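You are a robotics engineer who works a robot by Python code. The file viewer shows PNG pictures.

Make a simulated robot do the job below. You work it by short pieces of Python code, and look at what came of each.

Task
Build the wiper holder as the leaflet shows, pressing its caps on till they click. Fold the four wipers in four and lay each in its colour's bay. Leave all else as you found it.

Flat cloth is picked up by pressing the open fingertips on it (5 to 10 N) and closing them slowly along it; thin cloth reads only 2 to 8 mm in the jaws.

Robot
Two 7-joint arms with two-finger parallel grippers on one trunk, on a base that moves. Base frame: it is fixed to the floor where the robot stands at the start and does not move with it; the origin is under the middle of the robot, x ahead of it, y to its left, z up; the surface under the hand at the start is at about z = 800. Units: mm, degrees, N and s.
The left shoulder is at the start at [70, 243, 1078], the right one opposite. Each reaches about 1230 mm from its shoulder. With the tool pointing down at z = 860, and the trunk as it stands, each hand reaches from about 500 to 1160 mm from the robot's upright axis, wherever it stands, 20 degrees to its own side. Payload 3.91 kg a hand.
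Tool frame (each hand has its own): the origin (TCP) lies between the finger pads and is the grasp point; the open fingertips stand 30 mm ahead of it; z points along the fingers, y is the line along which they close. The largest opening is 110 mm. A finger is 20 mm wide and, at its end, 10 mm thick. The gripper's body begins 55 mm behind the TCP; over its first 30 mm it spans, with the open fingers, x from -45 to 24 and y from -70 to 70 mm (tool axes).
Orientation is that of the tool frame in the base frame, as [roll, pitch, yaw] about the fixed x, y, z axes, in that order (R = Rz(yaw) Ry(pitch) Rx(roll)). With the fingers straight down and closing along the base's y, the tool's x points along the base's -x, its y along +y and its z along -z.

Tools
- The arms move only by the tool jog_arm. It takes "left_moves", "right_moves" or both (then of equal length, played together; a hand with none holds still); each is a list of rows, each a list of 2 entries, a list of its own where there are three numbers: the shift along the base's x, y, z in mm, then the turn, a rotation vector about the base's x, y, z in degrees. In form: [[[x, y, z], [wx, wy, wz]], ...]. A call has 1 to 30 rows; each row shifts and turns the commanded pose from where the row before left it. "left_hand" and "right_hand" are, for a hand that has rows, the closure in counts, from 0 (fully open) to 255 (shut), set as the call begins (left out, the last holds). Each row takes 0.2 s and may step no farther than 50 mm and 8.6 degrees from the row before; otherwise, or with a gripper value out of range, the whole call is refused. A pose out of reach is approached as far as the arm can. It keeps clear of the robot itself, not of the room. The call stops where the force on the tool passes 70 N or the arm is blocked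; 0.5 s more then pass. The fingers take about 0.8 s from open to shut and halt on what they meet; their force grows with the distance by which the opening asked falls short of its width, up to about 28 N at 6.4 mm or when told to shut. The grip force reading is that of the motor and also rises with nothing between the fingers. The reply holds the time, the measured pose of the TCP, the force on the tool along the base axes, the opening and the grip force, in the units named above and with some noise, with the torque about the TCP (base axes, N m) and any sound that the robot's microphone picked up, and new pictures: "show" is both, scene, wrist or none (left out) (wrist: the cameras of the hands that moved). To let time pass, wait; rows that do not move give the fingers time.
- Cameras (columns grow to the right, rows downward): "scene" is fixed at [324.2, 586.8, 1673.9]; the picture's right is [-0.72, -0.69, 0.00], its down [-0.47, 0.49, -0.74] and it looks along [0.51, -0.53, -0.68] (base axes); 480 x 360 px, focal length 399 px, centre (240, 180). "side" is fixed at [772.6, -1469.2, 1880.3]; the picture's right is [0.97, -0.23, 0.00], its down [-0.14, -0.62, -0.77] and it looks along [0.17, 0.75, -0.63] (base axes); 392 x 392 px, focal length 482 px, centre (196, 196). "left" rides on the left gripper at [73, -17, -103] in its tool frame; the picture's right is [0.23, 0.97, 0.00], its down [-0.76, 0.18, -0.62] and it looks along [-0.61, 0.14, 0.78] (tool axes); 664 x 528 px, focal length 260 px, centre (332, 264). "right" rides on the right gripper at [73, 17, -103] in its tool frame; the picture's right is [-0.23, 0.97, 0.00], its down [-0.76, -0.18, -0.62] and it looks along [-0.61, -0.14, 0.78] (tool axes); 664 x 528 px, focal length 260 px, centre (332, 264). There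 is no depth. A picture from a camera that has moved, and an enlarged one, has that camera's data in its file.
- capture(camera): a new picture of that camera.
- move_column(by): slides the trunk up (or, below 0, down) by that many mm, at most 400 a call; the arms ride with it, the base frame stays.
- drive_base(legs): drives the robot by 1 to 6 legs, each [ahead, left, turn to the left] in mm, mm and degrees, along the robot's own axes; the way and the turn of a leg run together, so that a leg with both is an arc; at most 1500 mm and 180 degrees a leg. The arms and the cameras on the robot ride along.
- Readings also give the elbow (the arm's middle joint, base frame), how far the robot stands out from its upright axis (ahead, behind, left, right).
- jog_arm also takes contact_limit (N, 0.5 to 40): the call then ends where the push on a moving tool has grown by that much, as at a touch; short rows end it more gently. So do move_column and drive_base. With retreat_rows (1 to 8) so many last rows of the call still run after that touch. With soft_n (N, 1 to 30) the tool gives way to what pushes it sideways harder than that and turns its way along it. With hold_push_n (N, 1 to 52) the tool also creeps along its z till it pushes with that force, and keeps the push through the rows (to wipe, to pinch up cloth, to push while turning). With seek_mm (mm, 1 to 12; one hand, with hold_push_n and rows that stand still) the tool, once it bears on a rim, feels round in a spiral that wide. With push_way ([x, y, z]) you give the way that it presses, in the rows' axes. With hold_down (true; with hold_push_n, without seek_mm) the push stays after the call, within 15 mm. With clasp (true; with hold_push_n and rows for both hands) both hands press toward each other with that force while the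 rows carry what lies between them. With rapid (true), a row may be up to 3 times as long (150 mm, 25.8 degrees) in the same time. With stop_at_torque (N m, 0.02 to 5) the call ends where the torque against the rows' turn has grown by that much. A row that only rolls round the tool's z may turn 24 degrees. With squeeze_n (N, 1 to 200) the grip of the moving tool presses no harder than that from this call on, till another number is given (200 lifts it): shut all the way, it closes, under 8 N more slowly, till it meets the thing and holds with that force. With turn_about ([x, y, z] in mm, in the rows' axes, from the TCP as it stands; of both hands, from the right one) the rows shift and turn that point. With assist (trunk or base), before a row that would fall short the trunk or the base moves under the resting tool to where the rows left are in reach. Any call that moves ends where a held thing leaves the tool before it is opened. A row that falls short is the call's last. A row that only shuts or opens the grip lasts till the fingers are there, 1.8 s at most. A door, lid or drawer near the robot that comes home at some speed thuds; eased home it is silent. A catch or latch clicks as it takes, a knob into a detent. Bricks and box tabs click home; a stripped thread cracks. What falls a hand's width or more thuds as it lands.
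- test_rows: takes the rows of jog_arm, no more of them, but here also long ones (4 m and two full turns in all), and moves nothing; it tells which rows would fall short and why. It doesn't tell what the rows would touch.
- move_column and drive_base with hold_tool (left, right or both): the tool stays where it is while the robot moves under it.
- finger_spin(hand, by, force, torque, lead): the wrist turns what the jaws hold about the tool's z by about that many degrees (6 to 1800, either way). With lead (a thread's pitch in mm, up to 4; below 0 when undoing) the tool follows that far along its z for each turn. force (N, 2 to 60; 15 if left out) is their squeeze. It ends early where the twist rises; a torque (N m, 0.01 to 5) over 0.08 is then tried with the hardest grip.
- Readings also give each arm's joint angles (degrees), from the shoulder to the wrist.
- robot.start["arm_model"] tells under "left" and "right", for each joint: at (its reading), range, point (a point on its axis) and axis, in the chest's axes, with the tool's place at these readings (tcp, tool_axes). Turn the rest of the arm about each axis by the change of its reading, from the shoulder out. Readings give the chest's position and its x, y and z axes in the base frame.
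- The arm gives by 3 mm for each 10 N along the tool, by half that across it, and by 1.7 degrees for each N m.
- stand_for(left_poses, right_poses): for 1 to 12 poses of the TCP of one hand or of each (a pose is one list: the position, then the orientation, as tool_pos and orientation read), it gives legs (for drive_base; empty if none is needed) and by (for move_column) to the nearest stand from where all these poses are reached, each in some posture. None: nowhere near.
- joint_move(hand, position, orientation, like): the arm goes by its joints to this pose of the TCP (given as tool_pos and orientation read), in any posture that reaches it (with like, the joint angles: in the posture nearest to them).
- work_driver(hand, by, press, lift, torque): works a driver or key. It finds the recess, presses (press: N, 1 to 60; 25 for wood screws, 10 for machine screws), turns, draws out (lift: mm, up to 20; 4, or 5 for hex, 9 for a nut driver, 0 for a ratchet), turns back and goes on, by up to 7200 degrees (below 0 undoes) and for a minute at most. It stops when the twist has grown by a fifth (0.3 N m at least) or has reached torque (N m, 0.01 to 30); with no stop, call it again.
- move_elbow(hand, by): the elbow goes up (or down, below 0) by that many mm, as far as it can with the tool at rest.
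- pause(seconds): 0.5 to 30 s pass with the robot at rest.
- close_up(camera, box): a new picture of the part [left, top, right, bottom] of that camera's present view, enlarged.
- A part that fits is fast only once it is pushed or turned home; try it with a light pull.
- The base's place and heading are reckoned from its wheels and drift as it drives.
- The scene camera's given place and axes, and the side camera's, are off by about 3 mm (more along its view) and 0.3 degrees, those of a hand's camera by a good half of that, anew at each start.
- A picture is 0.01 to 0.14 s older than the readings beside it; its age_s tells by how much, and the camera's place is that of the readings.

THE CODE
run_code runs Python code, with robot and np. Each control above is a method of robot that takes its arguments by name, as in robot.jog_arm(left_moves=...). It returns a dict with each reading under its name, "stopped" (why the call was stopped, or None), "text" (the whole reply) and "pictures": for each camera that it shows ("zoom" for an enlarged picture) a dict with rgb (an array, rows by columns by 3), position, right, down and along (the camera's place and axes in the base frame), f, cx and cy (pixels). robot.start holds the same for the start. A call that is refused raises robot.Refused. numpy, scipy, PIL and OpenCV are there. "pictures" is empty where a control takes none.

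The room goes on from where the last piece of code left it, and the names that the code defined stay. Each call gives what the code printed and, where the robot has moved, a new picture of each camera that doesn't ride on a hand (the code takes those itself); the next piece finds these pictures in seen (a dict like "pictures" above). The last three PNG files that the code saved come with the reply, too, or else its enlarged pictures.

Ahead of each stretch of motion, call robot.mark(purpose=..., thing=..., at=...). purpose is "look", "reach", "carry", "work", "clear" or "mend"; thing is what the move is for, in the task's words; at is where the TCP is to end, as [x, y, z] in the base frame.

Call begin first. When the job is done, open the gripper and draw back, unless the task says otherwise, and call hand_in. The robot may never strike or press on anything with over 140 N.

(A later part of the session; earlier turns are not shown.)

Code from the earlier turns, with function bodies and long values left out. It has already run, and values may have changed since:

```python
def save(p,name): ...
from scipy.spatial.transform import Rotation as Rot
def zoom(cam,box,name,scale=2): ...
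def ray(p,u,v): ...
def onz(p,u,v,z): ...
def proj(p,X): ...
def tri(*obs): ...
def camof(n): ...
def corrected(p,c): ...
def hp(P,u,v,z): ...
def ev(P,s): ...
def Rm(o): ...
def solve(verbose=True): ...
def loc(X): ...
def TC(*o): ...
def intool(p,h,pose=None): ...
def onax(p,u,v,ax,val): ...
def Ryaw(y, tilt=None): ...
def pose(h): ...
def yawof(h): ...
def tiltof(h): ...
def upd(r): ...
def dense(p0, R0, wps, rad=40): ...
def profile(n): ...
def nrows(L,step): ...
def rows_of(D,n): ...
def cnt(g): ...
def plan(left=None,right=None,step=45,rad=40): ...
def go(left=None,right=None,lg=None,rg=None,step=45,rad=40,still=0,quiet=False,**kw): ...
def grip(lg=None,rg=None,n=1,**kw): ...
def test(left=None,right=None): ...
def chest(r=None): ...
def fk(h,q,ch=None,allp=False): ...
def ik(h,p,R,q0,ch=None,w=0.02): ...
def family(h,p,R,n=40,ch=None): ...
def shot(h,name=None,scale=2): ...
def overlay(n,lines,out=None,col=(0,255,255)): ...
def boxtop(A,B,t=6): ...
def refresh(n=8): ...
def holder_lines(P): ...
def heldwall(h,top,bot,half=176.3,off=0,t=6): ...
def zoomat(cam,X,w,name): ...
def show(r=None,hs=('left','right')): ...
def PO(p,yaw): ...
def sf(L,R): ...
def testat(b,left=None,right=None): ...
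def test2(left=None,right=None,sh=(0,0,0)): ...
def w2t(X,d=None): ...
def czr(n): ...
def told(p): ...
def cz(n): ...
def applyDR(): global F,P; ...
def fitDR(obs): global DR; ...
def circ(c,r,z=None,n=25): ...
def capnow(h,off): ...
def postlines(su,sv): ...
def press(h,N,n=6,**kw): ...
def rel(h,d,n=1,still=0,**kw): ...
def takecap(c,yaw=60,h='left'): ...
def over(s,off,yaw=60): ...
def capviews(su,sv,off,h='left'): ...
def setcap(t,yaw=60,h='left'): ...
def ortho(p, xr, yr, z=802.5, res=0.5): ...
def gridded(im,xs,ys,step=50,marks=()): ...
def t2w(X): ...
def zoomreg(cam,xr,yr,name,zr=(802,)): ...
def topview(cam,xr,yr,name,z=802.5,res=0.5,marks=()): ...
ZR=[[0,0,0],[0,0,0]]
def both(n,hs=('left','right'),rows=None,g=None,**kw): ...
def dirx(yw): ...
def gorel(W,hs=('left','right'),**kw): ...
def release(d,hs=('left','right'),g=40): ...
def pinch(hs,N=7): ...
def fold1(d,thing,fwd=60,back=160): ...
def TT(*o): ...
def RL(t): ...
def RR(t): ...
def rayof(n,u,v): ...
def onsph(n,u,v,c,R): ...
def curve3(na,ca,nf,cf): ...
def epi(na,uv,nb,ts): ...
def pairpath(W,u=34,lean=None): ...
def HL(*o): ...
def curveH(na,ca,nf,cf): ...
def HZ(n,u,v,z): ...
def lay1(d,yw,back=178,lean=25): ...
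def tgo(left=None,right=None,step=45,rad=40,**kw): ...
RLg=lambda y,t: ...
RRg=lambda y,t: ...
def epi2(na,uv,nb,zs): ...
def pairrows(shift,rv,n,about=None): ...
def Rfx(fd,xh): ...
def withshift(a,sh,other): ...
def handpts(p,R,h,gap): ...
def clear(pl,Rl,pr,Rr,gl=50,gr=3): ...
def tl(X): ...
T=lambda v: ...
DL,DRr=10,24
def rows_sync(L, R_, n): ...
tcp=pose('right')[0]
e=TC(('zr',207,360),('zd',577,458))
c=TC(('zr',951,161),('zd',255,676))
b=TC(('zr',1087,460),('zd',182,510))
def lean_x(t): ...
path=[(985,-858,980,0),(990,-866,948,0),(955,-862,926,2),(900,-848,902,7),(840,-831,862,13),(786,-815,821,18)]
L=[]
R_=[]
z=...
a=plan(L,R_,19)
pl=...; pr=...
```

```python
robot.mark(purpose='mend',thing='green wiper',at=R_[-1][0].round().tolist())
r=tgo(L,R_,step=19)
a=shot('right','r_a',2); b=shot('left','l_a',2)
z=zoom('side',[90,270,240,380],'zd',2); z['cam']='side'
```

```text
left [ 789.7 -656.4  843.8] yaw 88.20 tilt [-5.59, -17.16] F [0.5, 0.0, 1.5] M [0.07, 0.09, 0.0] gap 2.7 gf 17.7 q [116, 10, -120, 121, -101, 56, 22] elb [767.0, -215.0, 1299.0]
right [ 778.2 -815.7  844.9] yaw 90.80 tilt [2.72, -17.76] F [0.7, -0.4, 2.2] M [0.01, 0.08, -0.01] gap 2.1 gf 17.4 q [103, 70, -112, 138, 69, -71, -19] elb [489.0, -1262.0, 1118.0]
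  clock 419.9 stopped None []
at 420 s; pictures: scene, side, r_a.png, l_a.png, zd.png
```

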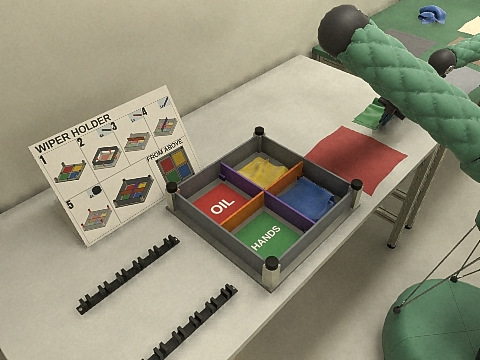

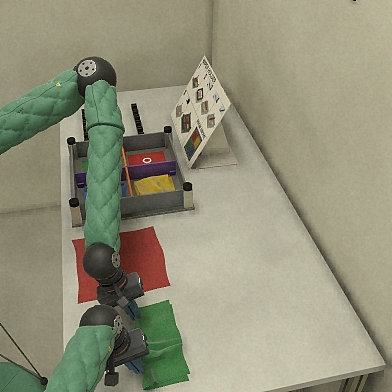

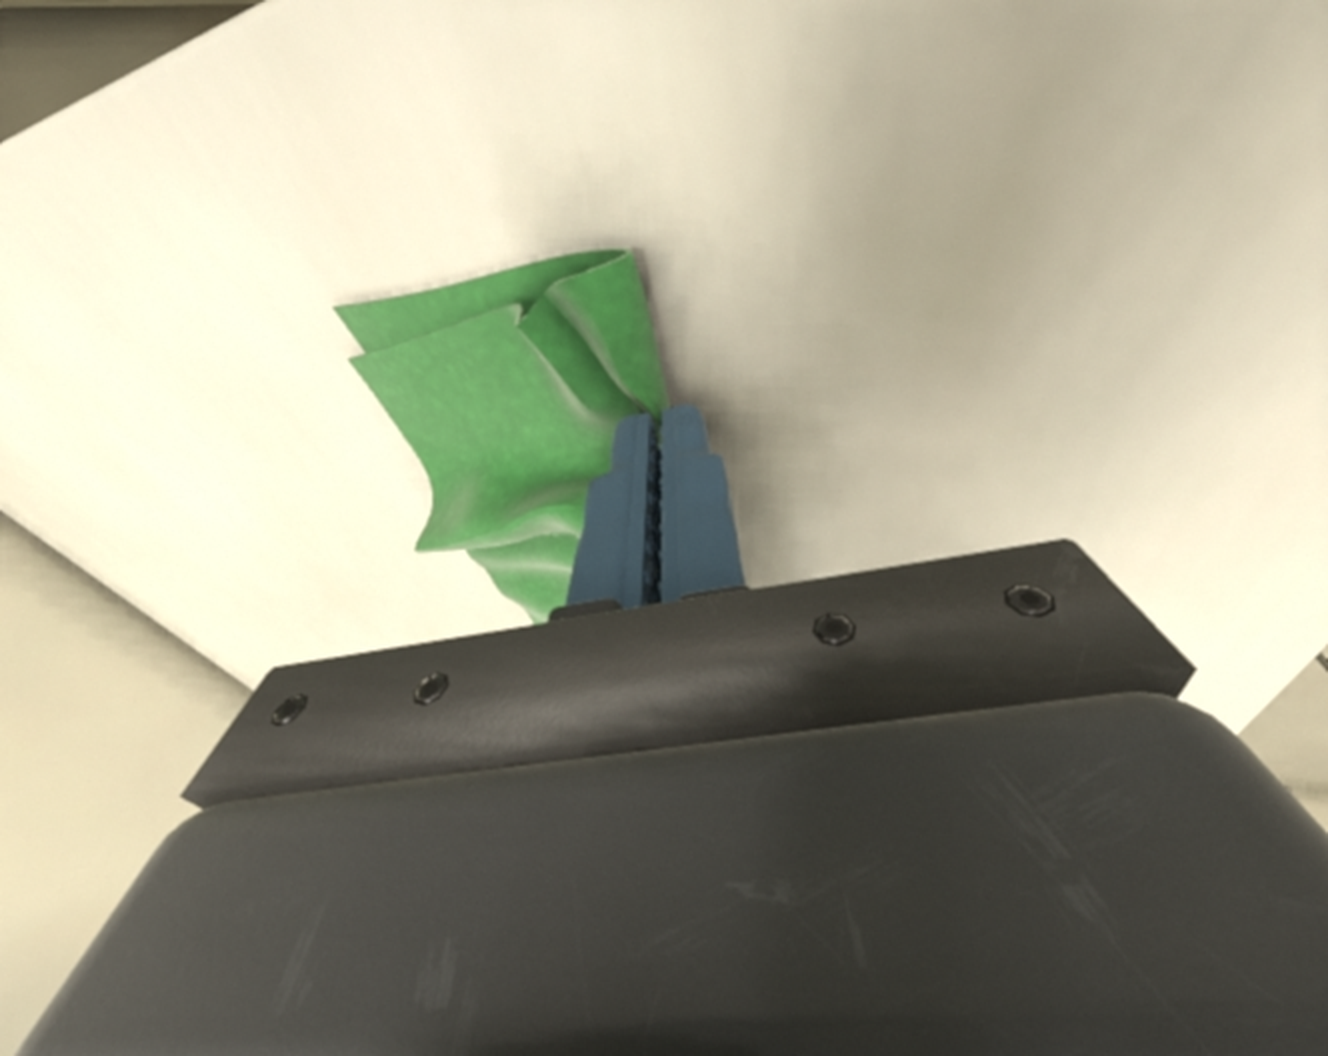

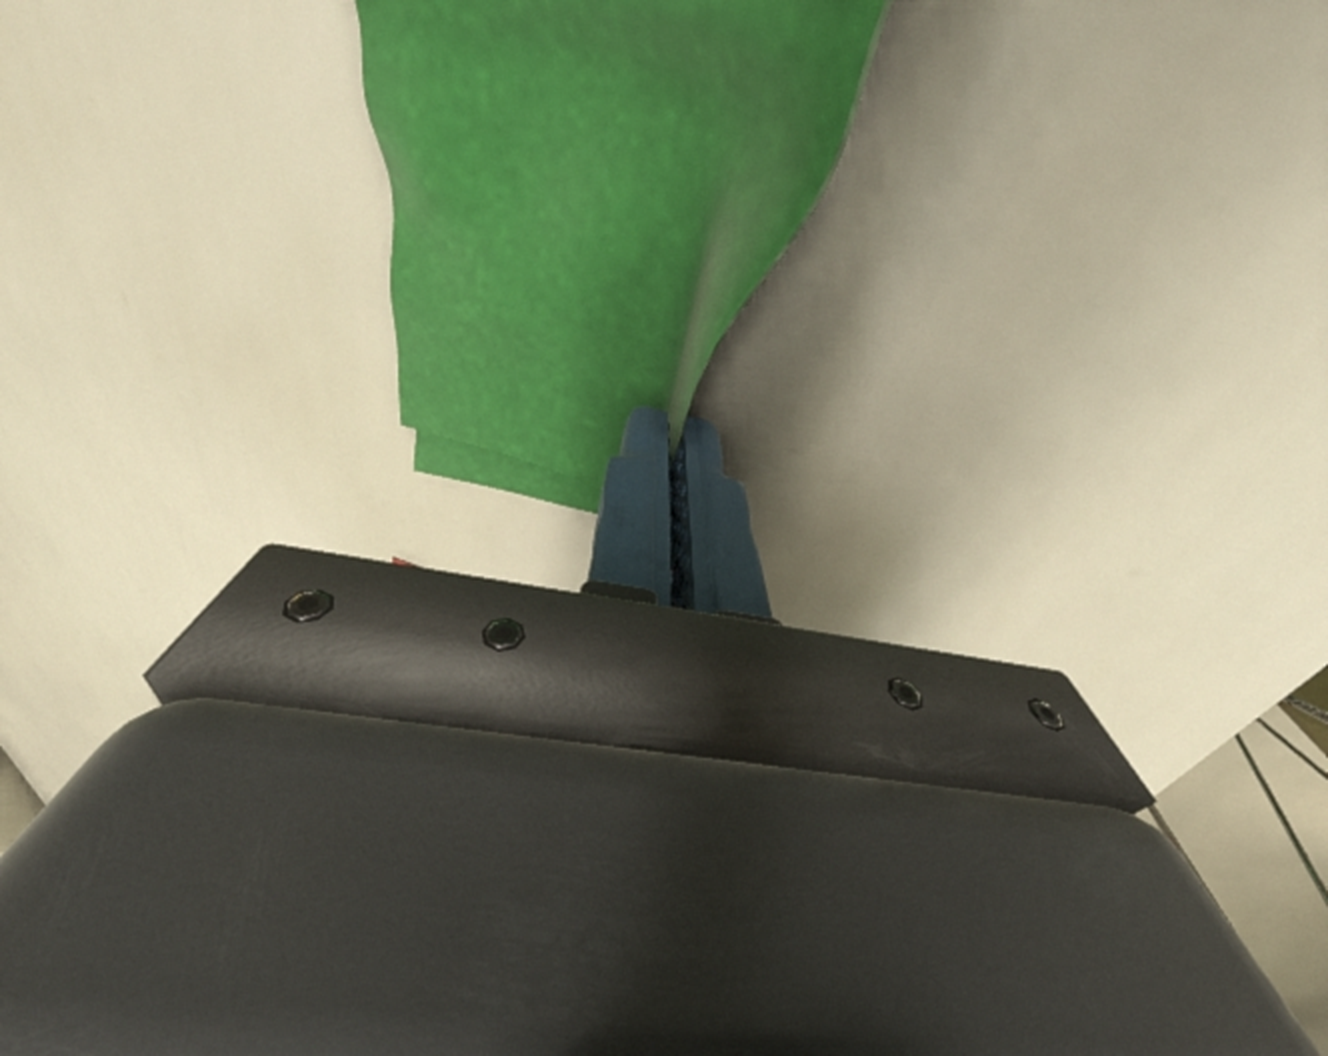

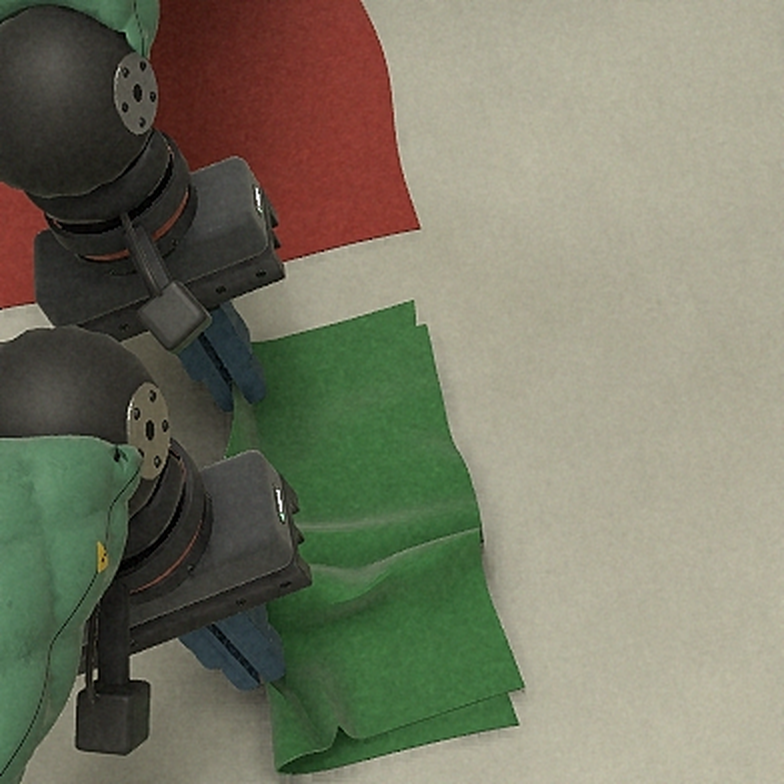

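```python
for n,u,v,z in[('bot+',414,301,802),('top+',427,325,804),('top-',524,688,806),('bot-',518,725,802),('crease-',283,770,806),('ridge edge',481,528,822),('ridge mid',380,562,822),('ridge in',320,568,820)]:
    print(n,onz(cz('zd'),u,v,z).round())
print('bot+',onz(cz('l_a'),415,470,802).round(),'top+',onz(cz('l_a'),401,424,804).round())
print('bot-',onz(cz('r_a'),334,307,802).round(),'top-',onz(cz('r_a'),349,359,805).round(),'crease-',onz(cz('r_a'),630,250,806).round())
print('ridge',TC(('r_a',416,549),('zd',481,528)))
for u,v in[(885,10),(845,140),(800,230),(740,310)]: print(onz(cz('l_a'),u,v,815).round())
for u,v in[(356,5),(365,95),(392,190),(395,330)]: print(onz(cz('l_a'),u,v,805).round())
```

```text
bot+ [ 894. -610.  802.]
top+ [ 898. -628.  804.]
top- [ 904. -845.  806.]
bot- [ 898. -860.  802.]
crease- [ 790. -861.  806.]
ridge edge [ 900. -768.  822.]
ridge mid [ 849. -775.  822.]
ridge in [ 821. -771.  820.]
bot+ [ 893. -610.  802.] top+ [ 896. -628.  804.]
bot- [ 896. -861.  802.] top- [ 900. -845.  805.] crease- [ 786. -863.  806.]
ridge (array([ 899.2, -774.1,  829.4]), [1.4, 1.4])
[ 778. -756.  815.]
[ 777. -736.  815.]
[ 780. -718.  815.]
[ 788. -699.  815.]
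[ 903. -739.  805.]
[ 902. -722.  805.]
[ 895. -701.  805.]
[ 896. -662.  805.]
at 420 s; pictures: none, as the robot has not moved
```

```python
pl,Rl_=pose('left'); pr,Rr_=pose('right')
Ql=lambda t: lean_x(t)*Rot.from_rotvec(np.radians([-5,0,0]))*Ryaw(90); Qr=lambda t: lean_x(t)*Rot.from_rotvec(np.radians([3,0,0]))*Ryaw(90)
L=[(pl+[-12,0,1],Ql(14),4),(pl+[-24,0,10],Ql(9),8),(pl+[-22,0,42],Ql(4),15),(np.array([830,-654,890.]),Ql(0),20),(np.array([864,-653,872.]),Ql(0))]
R_=[(pr+[-10,0,1],Qr(14),4),(pr+[-18,0,10],Qr(9),8),(pr+[-14,0,42],Qr(4),15),(np.array([830,-818,890.]),Qr(0),20),(np.array([866,-822,872.]),Qr(0))]
a=plan(L,R_,16); print(len(a['left_moves']),robot.test_rows(**a)['text'])
robot.mark(purpose='mend',thing='green wiper',at=[866,-822,835])
r=grip(lg=34,rg=34,n=1)
r=tgo(L,R_,step=18)
a=shot('right','r_a',2); b=shot('left','l_a',2)
z=zoom('side',[90,270,240,380],'zd',2); z['cam']='side'
```

```text
13 every row is in reach
left [ 789.6 -655.8  843.6] yaw 88.20 tilt [-5.87, -17.43] F [0.8, -0.1, 0.2] M [0.07, 0.12, 0.0] gap 33.7 gf 0.0 q [116, 10, -120, 122, -102, 56, 23] elb [767.0, -214.0, 1299.0]
right [ 778.  -815.4  844.3] yaw 90.80 tilt [2.81, -17.67] F [0.5, 0.1, 0.1] M [-0.02, 0.06, 0.0] gap 34.2 gf 0.0 q [103, 70, -112, 138, 69, -71, -19] elb [489.0, -1262.0, 1117.0]
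  clock 420.8 stopped None ['left_mean force: [0.56, 0.05, 0.67]', 'right_mean force: [0.7, -0.18, 1.07]']
left [ 864.  -652.8  871.6] yaw 89.80 tilt [-4.69, 0.02] F [0.3, 0.3, 0.5] M [-0.01, 0.04, -0.02] gap 33.7 gf 0.0 q [111, 14, -114, 107, -75, 62, -5] elb [777.0, -176.0, 1256.0]
right [ 865.9 -822.7  871.9] yaw 90.40 tilt [3.1, -0.28] F [0.7, -0.1, 0.3] M [0.0, 0.1, 0.01] gap 34.2 gf 0.1 q [106, 62, -110, 120, 94, -78, -33] elb [556.0, -1224.0, 1148.0]
  clock 423.7 stopped None []
at 424 s; pictures: scene, side, r_a.png, l_a.png, zd.png
```

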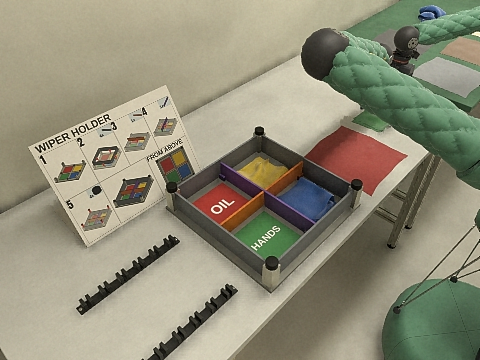

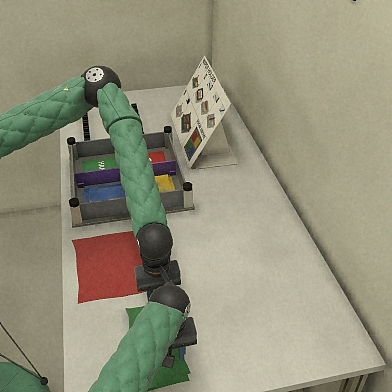

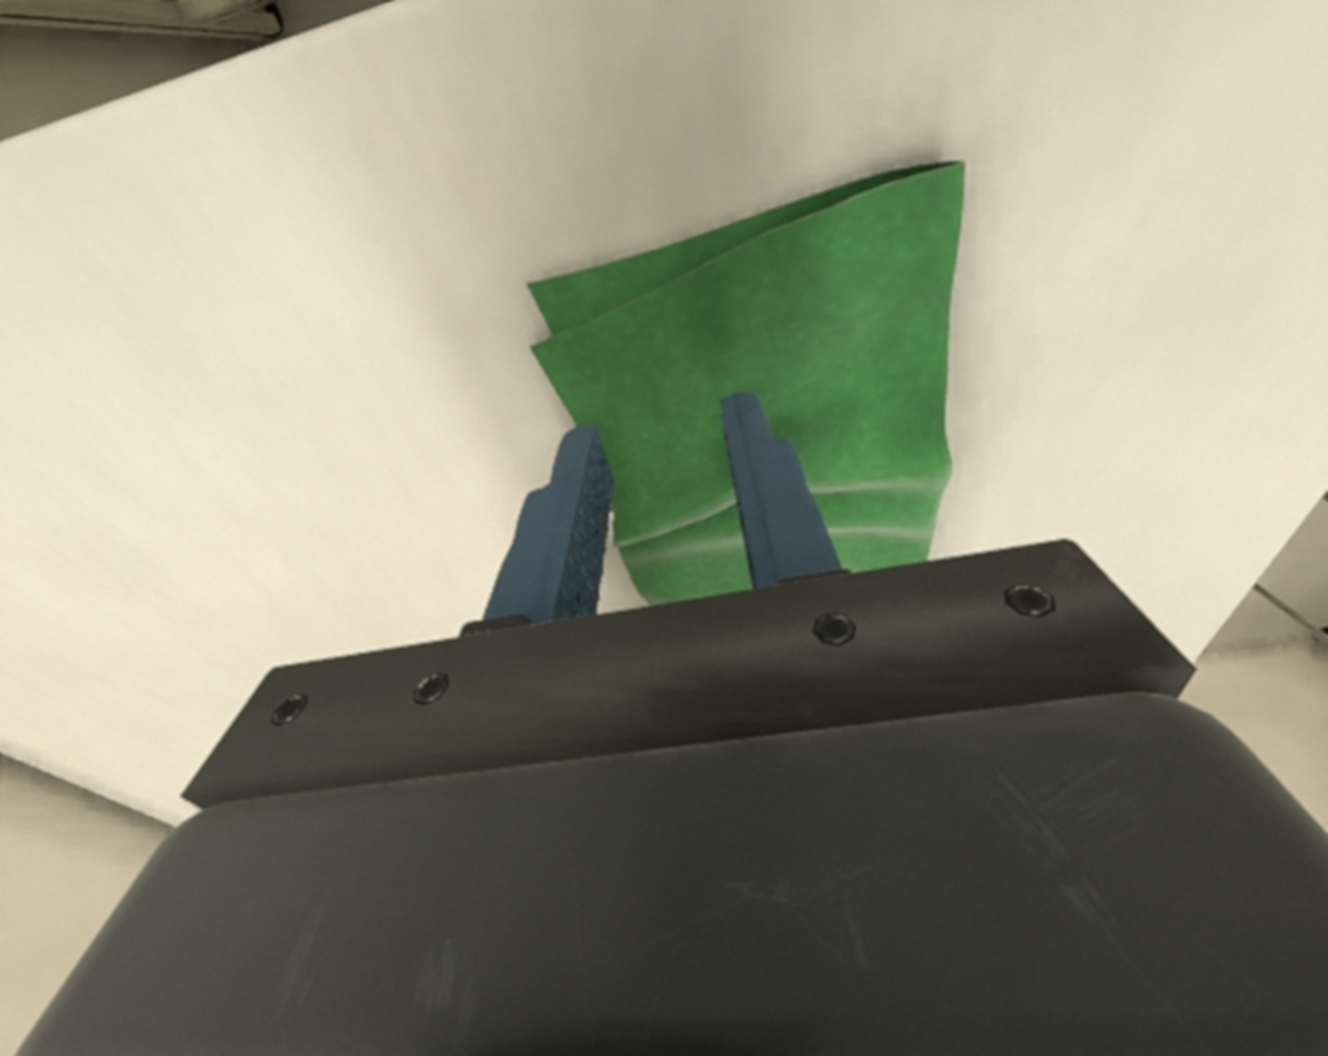

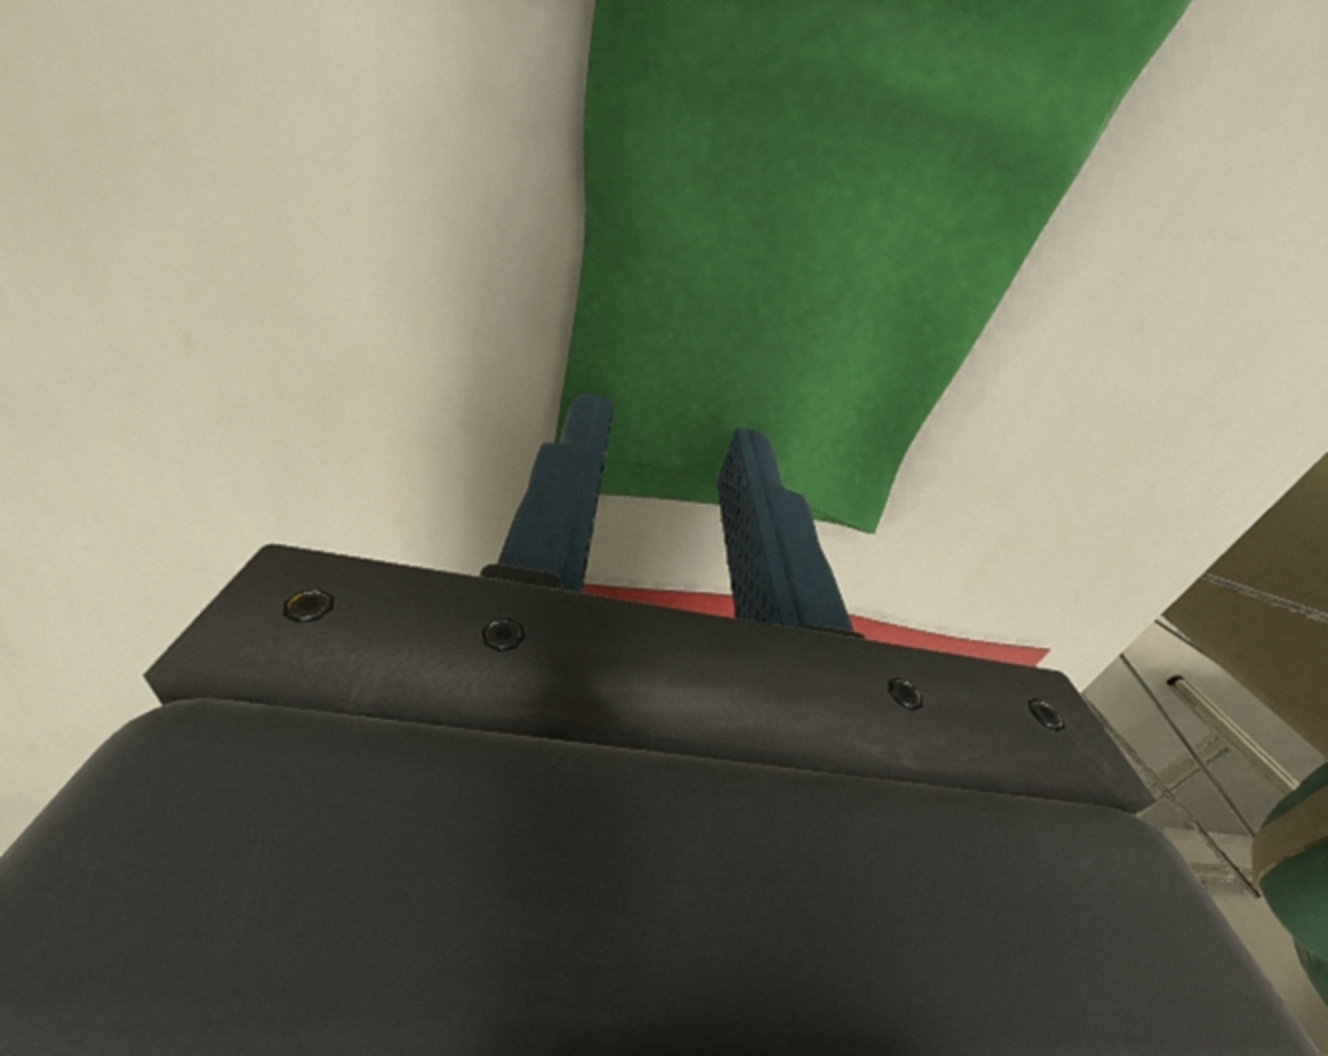

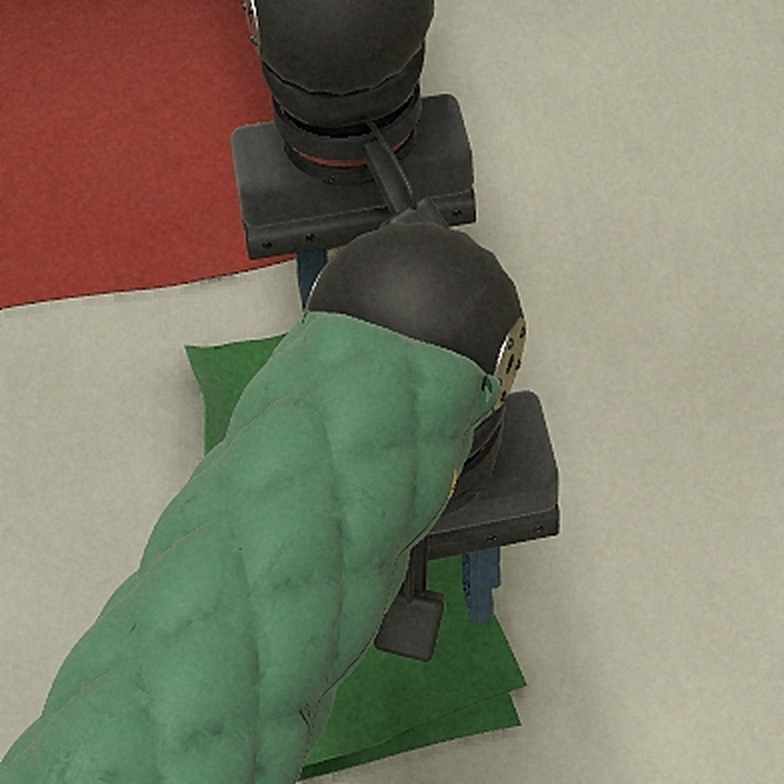

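```python
robot.mark(purpose='mend',thing='green wiper',at=[866,-840,834])
r=gorel([((0,0),838)],step=20)
r=both(3,rows=[[[0,0,-2],[0,0,0]]],hold_push_n=3.5)
```

```text
left [ 863.8 -653.3  838.4] yaw 89.80 tilt [-4.69, 0.02] F [0.3, 0.7, 0.7] M [-0.08, 0.04, -0.03] gap 33.7 gf 0.1 q [109, 14, -116, 107, -78, 60, -4] elb [785.0, -182.0, 1237.0]
right [ 865.6 -822.2  838.7] yaw 90.30 tilt [3.1, -0.28] F [0.7, -0.1, 0.1] M [0.01, 0.09, 0.01] gap 34.2 gf 0.1 q [103, 61, -111, 120, 91, -76, -33] elb [561.0, -1223.0, 1134.0]
  clock 424.8 stopped None []
left [ 864.1 -653.5  833.2] yaw 89.80 tilt [-4.7, -0.08] F [-0.1, 0.5, 2.0] M [0.02, 0.01, -0.02] gap 33.7 gf 0.0 q [108, 14, -116, 106, -78, 60, -4] elb [786.0, -183.0, 1234.0]
right [ 865.8 -822.   832.9] yaw 90.30 tilt [3.0, -0.38] F [0.7, -0.1, 3.0] M [-0.05, 0.06, 0.01] gap 34.2 gf 0.1 q [102, 61, -111, 120, 91, -75, -33] elb [562.0, -1222.0, 1132.0]
  clock 426.0 stopped None ['left_mean force: [0.15, 0.33, 1.3]', 'right_mean force: [0.66, -0.07, 1.29]']
at 426 s; pictures: scene, side
```

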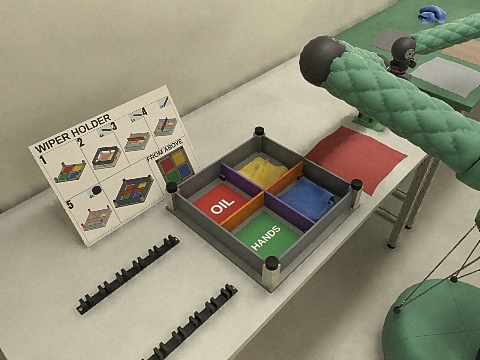

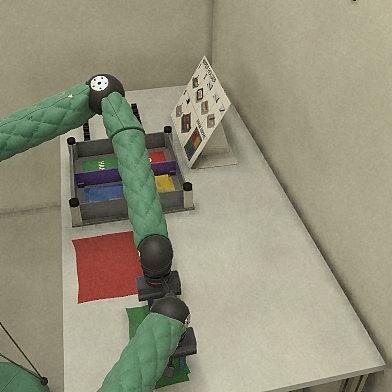

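```python
r=upd(robot.jog_arm(left_moves=[[[0,3.8,0],[0,0,0]]]*4+[ZR],right_moves=[[[0,-3.8,0],[0,0,0]]]*4+[ZR],hold_push_n=3.5)); show(r,['left','right'])
a=shot('right','r_a',2); b=shot('left','l_a',2)
```

```text
left [ 863.8 -639.2  833.1] yaw 89.70 tilt [-4.79, -0.07] F [1.1, -1.5, 4.3] M [-0.03, -0.03, -0.02] gap 33.7 gf 0.1 q [108, 15, -116, 108, -78, 60, -5] elb [783.0, -169.0, 1234.0]
right [ 866.  -836.6  832.8] yaw 90.30 tilt [3.2, -0.28] F [-0.3, 2.6, 5.2] M [0.03, 0.08, 0.0] gap 34.2 gf 0.0 q [102, 63, -111, 120, 91, -76, -35] elb [552.0, -1229.0, 1129.0]
  clock 427.4 stopped None []
at 427 s; pictures: scene, side, r_a.png, l_a.png
```

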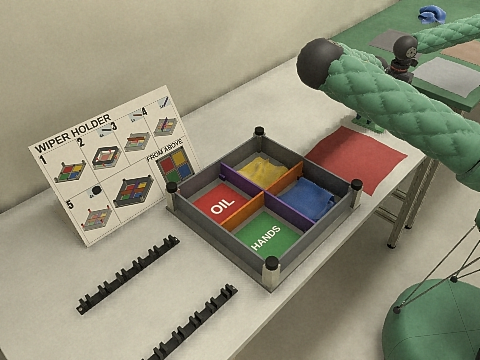

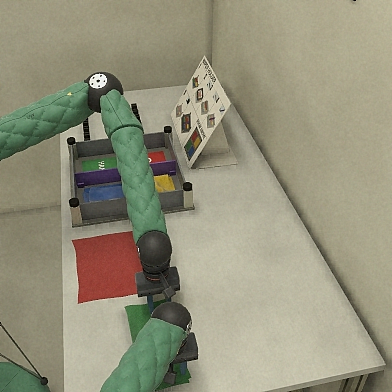

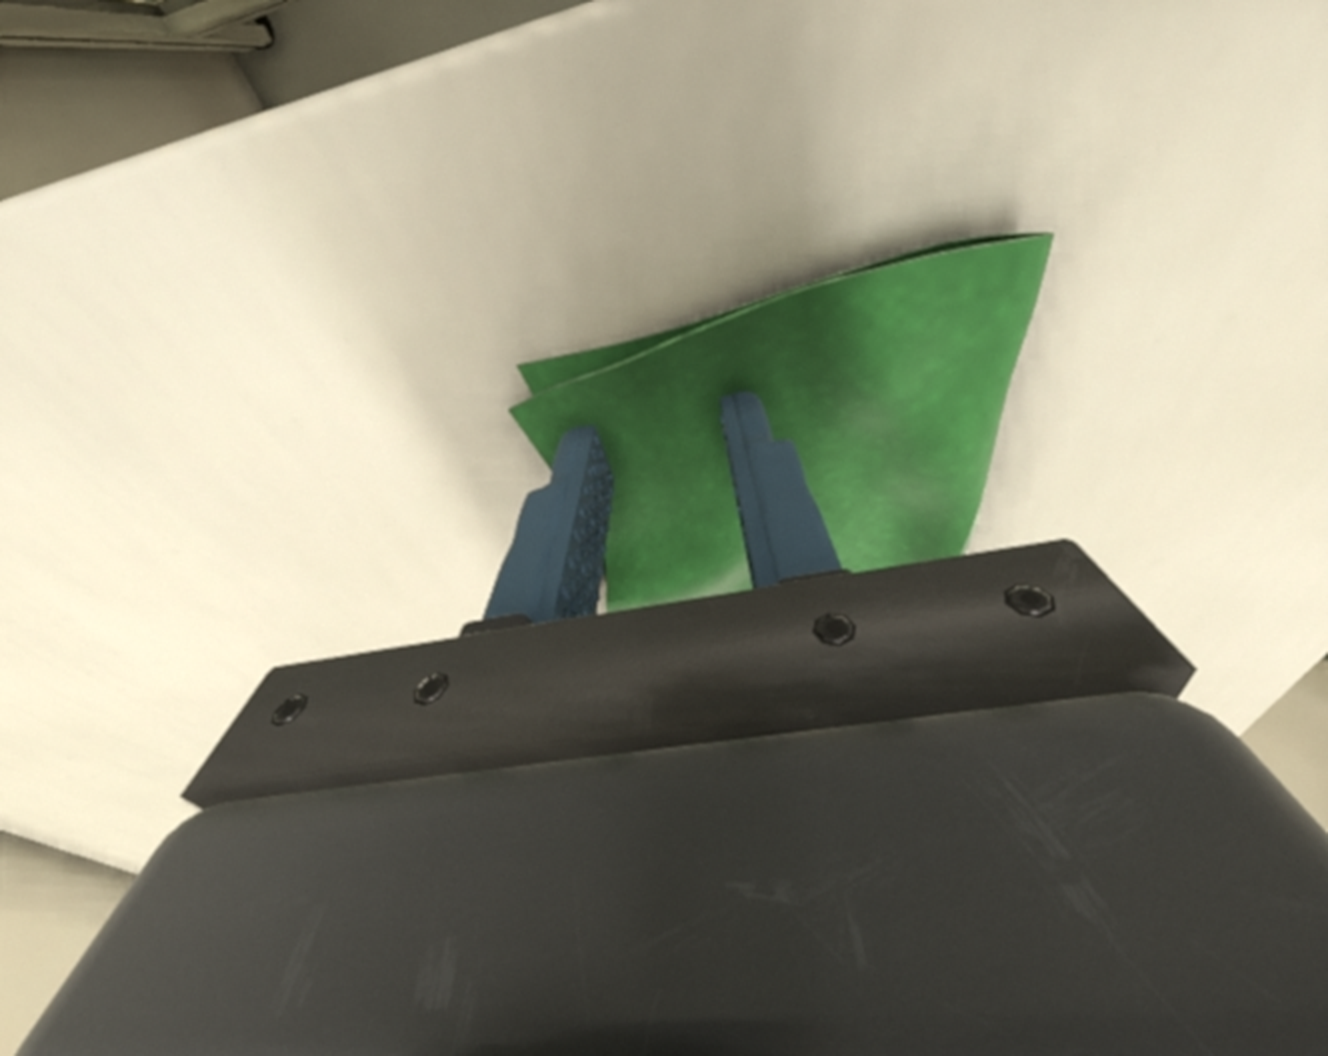

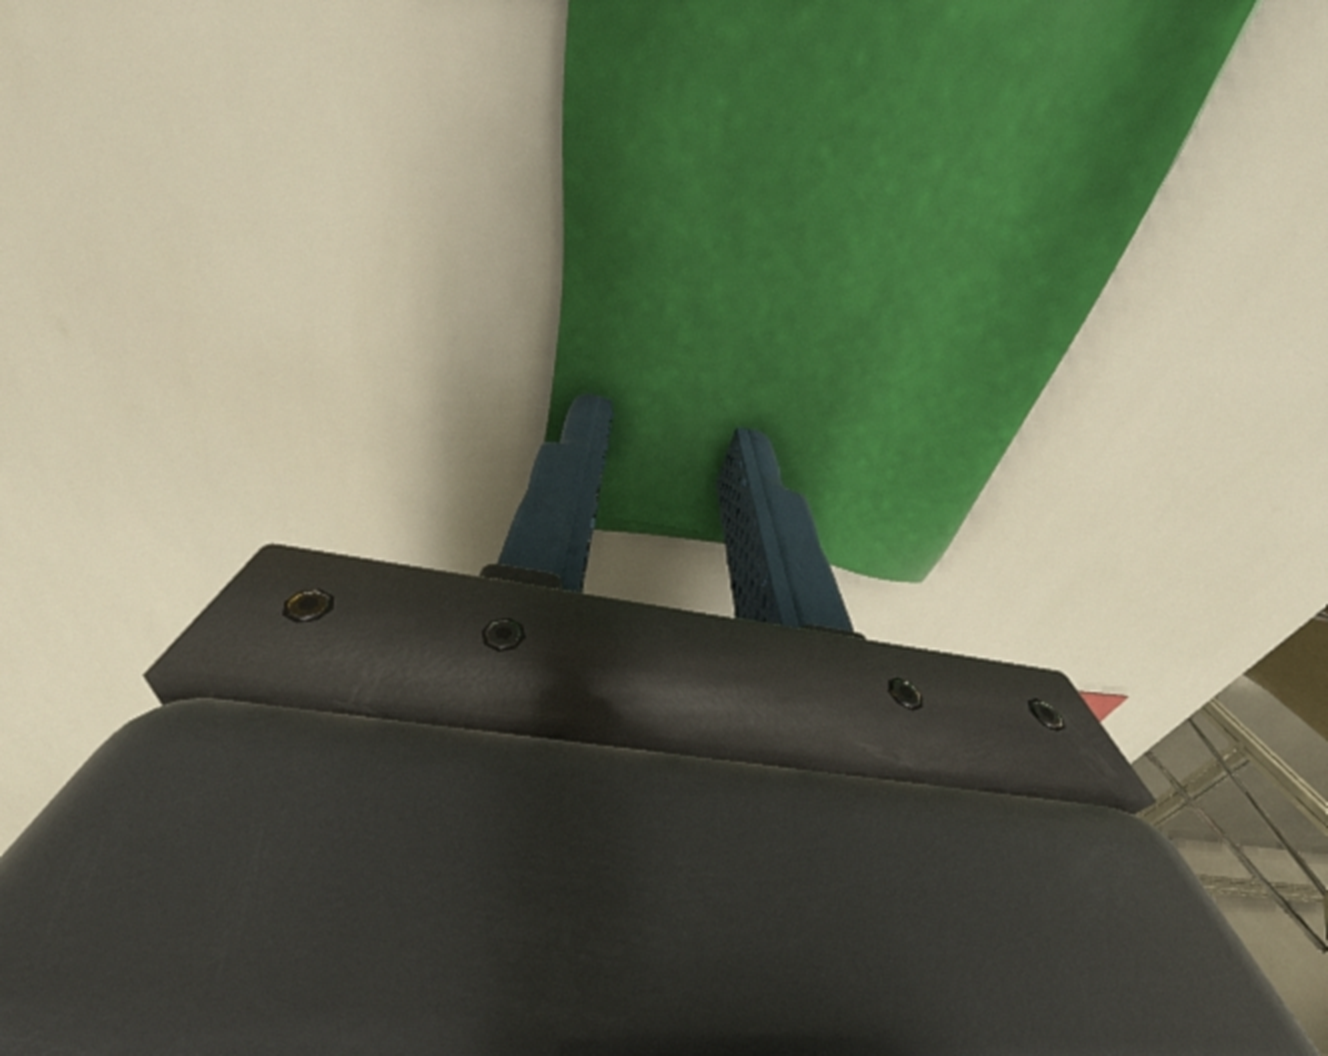

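```python
print('bot-',onz(cz('r_a'),517,365,802).round(),'top-',onz(cz('r_a'),509,409,805).round(),'crease-',onz(cz('r_a'),1053,234,812).round())
print('edge+',onz(cz('l_a'),600,530,802).round(),onz(cz('l_a'),600,522,804).round(),'crease+',onz(cz('l_a'),922,582,806).round())
for u,v in[(1255,5),(1160,190),(1050,370)]: print('crease',onz(cz('l_a'),u,v,808).round())
for u,v in[(568,5),(562,200),(552,380)]: print('free',onz(cz('l_a'),u,v,805).round())
for u,v in[(1020,350),(975,520)]: print('crease',onz(cz('r_a'),u,v,808).round())
print('free',onz(cz('r_a'),607,600,806).round())
```

```text
bot- [ 897. -866.  802.] top- [ 903. -856.  805.] crease- [ 774. -871.  812.]
edge+ [ 877. -606.  802.] [ 878. -611.  804.] crease+ [ 767. -611.  806.]
crease [ 776. -754.  808.]
crease [ 772. -725.  808.]
crease [ 771. -685.  808.]
free [ 902. -726.  805.]
free [ 900. -694.  805.]
free [ 897. -653.  805.]
crease [ 773. -844.  808.]
crease [ 775. -788.  808.]
free [ 900. -775.  806.]
at 427 s; pictures: none, as the robot has not moved
```

```python
r=upd(robot.jog_arm(left_moves=[[[0,1.5,0],[0,0,0]]]*2,right_moves=[[[0,-4,0],[0,0,0]]]*2,hold_push_n=3.5)); show(r,['left','right'])
a=shot('right','r_a',2)
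print('bot-/top- see picture')
pl,Rl_=pose('left'); pr,Rr_=pose('right')
def sl(Ra,Rb,s): return Rot.from_rotvec(s*(Rb*Ra.inv()).as_rotvec())*Ra
RLf=RL(6); RRf=RR(5)
L=[(pl+[0,0,30],sl(Rl_,RLf,0.04)),(np.array([825,-640,895.]),sl(Rl_,RLf,0.35)),(np.array([780,-672,900.]),sl(Rl_,RLf,0.72)),(np.array([771,-725,885.]),sl(Rl_,RLf,0.97)),(np.array([773,-738.5,862.]),RLf)]
R_=[(pr+[0,0,30],sl(Rr_,RRf,0.04)),(np.array([885,-838,900.]),sl(Rr_,RRf,0.35)),(np.array([905,-810,910.]),sl(Rr_,RRf,0.72)),(np.array([903,-755,905.]),sl(Rr_,RRf,0.97)),(np.array([898,-738.5,895.]),RRf)]
a=rows_sync(L,R_,22); print(robot.test_rows(**a)['text'], max(np.linalg.norm(r[1]) for r in a['left_moves']))
def minclear(a,gl=55,gr=55):
    pl,Rl=pose('left'); pr,Rr=pose('right'); o=[]
    for x,y in zip(a['left_moves'],a['right_moves']):
        pl=pl+x[0]; pr=pr+y[0]; Rl=Rot.from_rotvec(np.radians(x[1]))*Rl; Rr=Rot.from_rotvec(np.radians(y[1]))*Rr
        o.append(int(clear(pl,Rl,pr,Rr,gl,gr)))
    return o
print(minclear(a))
```

```text
left [ 863.9 -636.1  833.2] yaw 89.80 tilt [-4.79, -0.08] F [0.7, -1.8, 3.9] M [-0.07, 0.01, 0.0] gap 33.7 gf 0.0 q [108, 16, -116, 108, -79, 60, -5] elb [782.0, -166.0, 1234.0]
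right [ 865.6 -844.4  832.9] yaw 90.30 tilt [3.2, -0.28] F [1.0, 2.9, 4.0] M [0.03, 0.1, -0.01] gap 34.0 gf 0.0 q [102, 64, -111, 120, 91, -76, -35] elb [545.0, -1233.0, 1127.0]
  clock 428.1 stopped None []
bot-/top- see picture
every row is in reach 9.445590455800522
[75, 74, 73, 71, 70, 66, 63, 66, 78, 84, 81, 62, 51, 45, 42, 45, 48, 49, 49, 49, 49, 49]
at 428 s; pictures: scene, side, r_a.png
```

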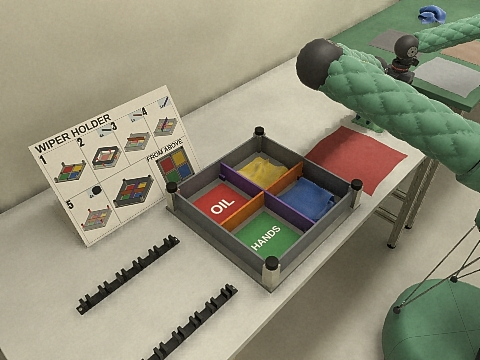

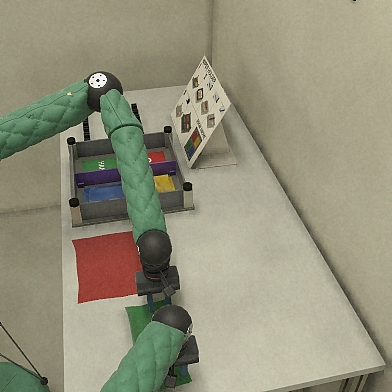

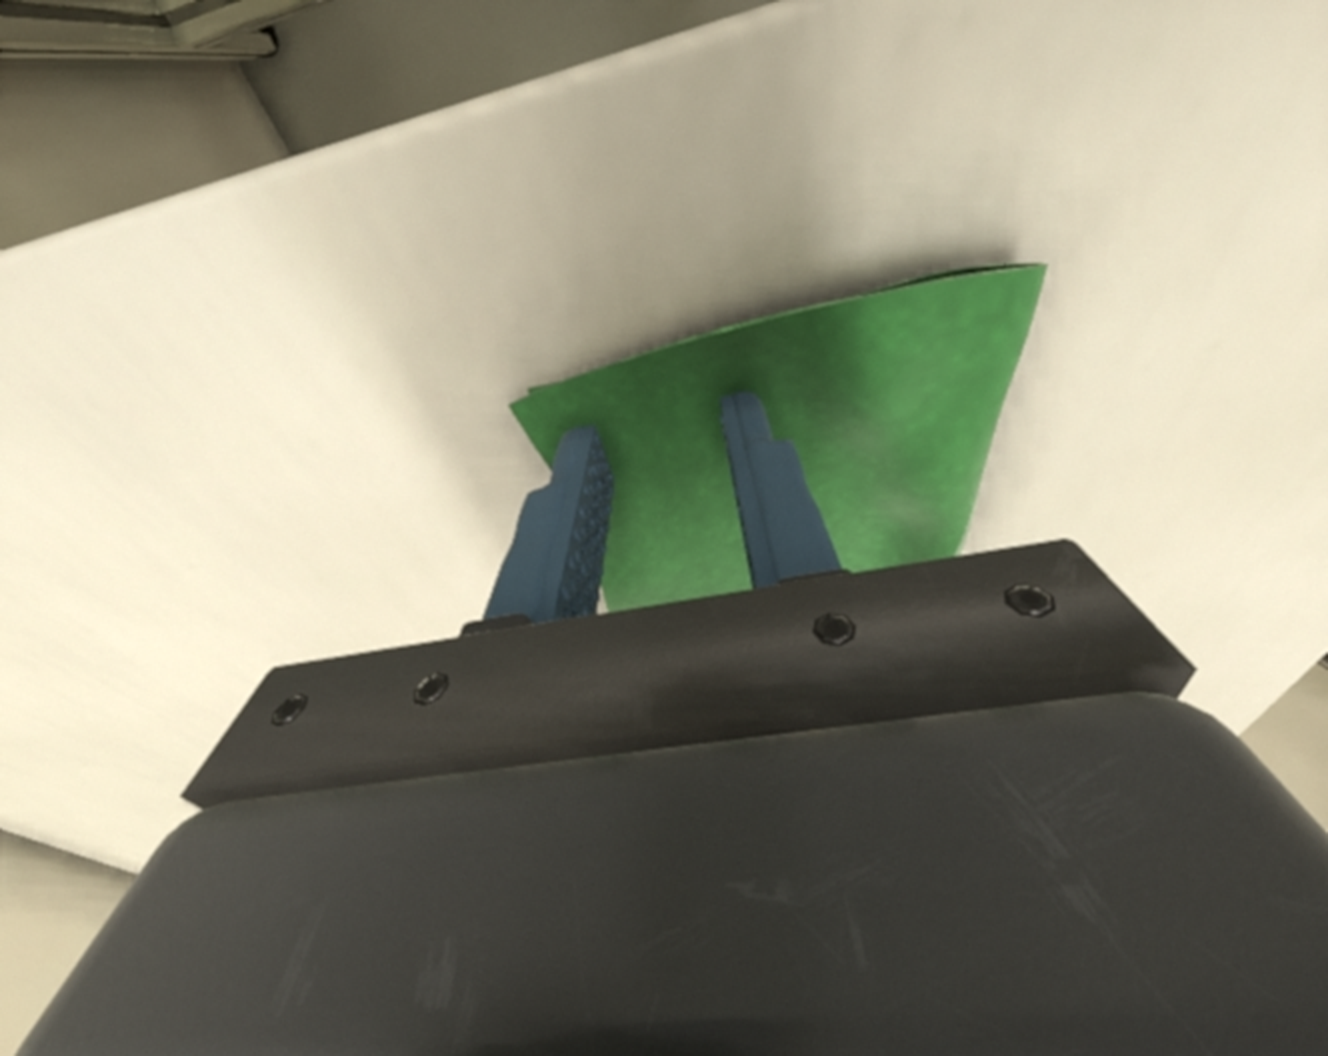

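```python
a=rows_sync(L,R_,26); t=robot.test_rows(**a)['text']; print(t, max(np.linalg.norm(r[1]) for r in a['left_moves']+a['right_moves']))
robot.mark(purpose='reach',thing='green wiper',at=[773,-738,833])
a1={k:v[:3] for k,v in a.items()}; 
if 'every row is in reach' in t:
    print(np.sum([r[0] for r in a1['left_moves']],0))
    r=upd(robot.jog_arm(**a1))
    a2={k:v[3:] for k,v in a.items()}
    r=upd(robot.jog_arm(**a2,left_hand=cnt(60),right_hand=cnt(56))); show(r,['left','right'])
    a=shot('right','r_a',2); b=shot('left','l_a',2)
```

```text
every row is in reach 7.998459464257797
[ 3.  -0.1 10.7]
left [ 772.9 -738.2  860.9] yaw 0.30 tilt [-0.07, -5.59] F [0.1, 0.5, 0.3] M [-0.04, 0.01, -0.01] gap 59.6 gf 0.0 q [108, 5, -109, 111, -85, 69, -77] elb [794.0, -270.0, 1237.0]
right [ 898.9 -739.5  893.7] yaw -179.80 tilt [-0.12, 5.09] F [0.5, 0.0, 0.2] M [0.0, 0.07, 0.01] gap 56.1 gf 0.0 q [103, 50, -105, 114, 99, -85, -118] elb [642.0, -1157.0, 1154.0]
  clock 434.5 stopped None []
at 435 s; pictures: scene, side, r_a.png, l_a.png
```

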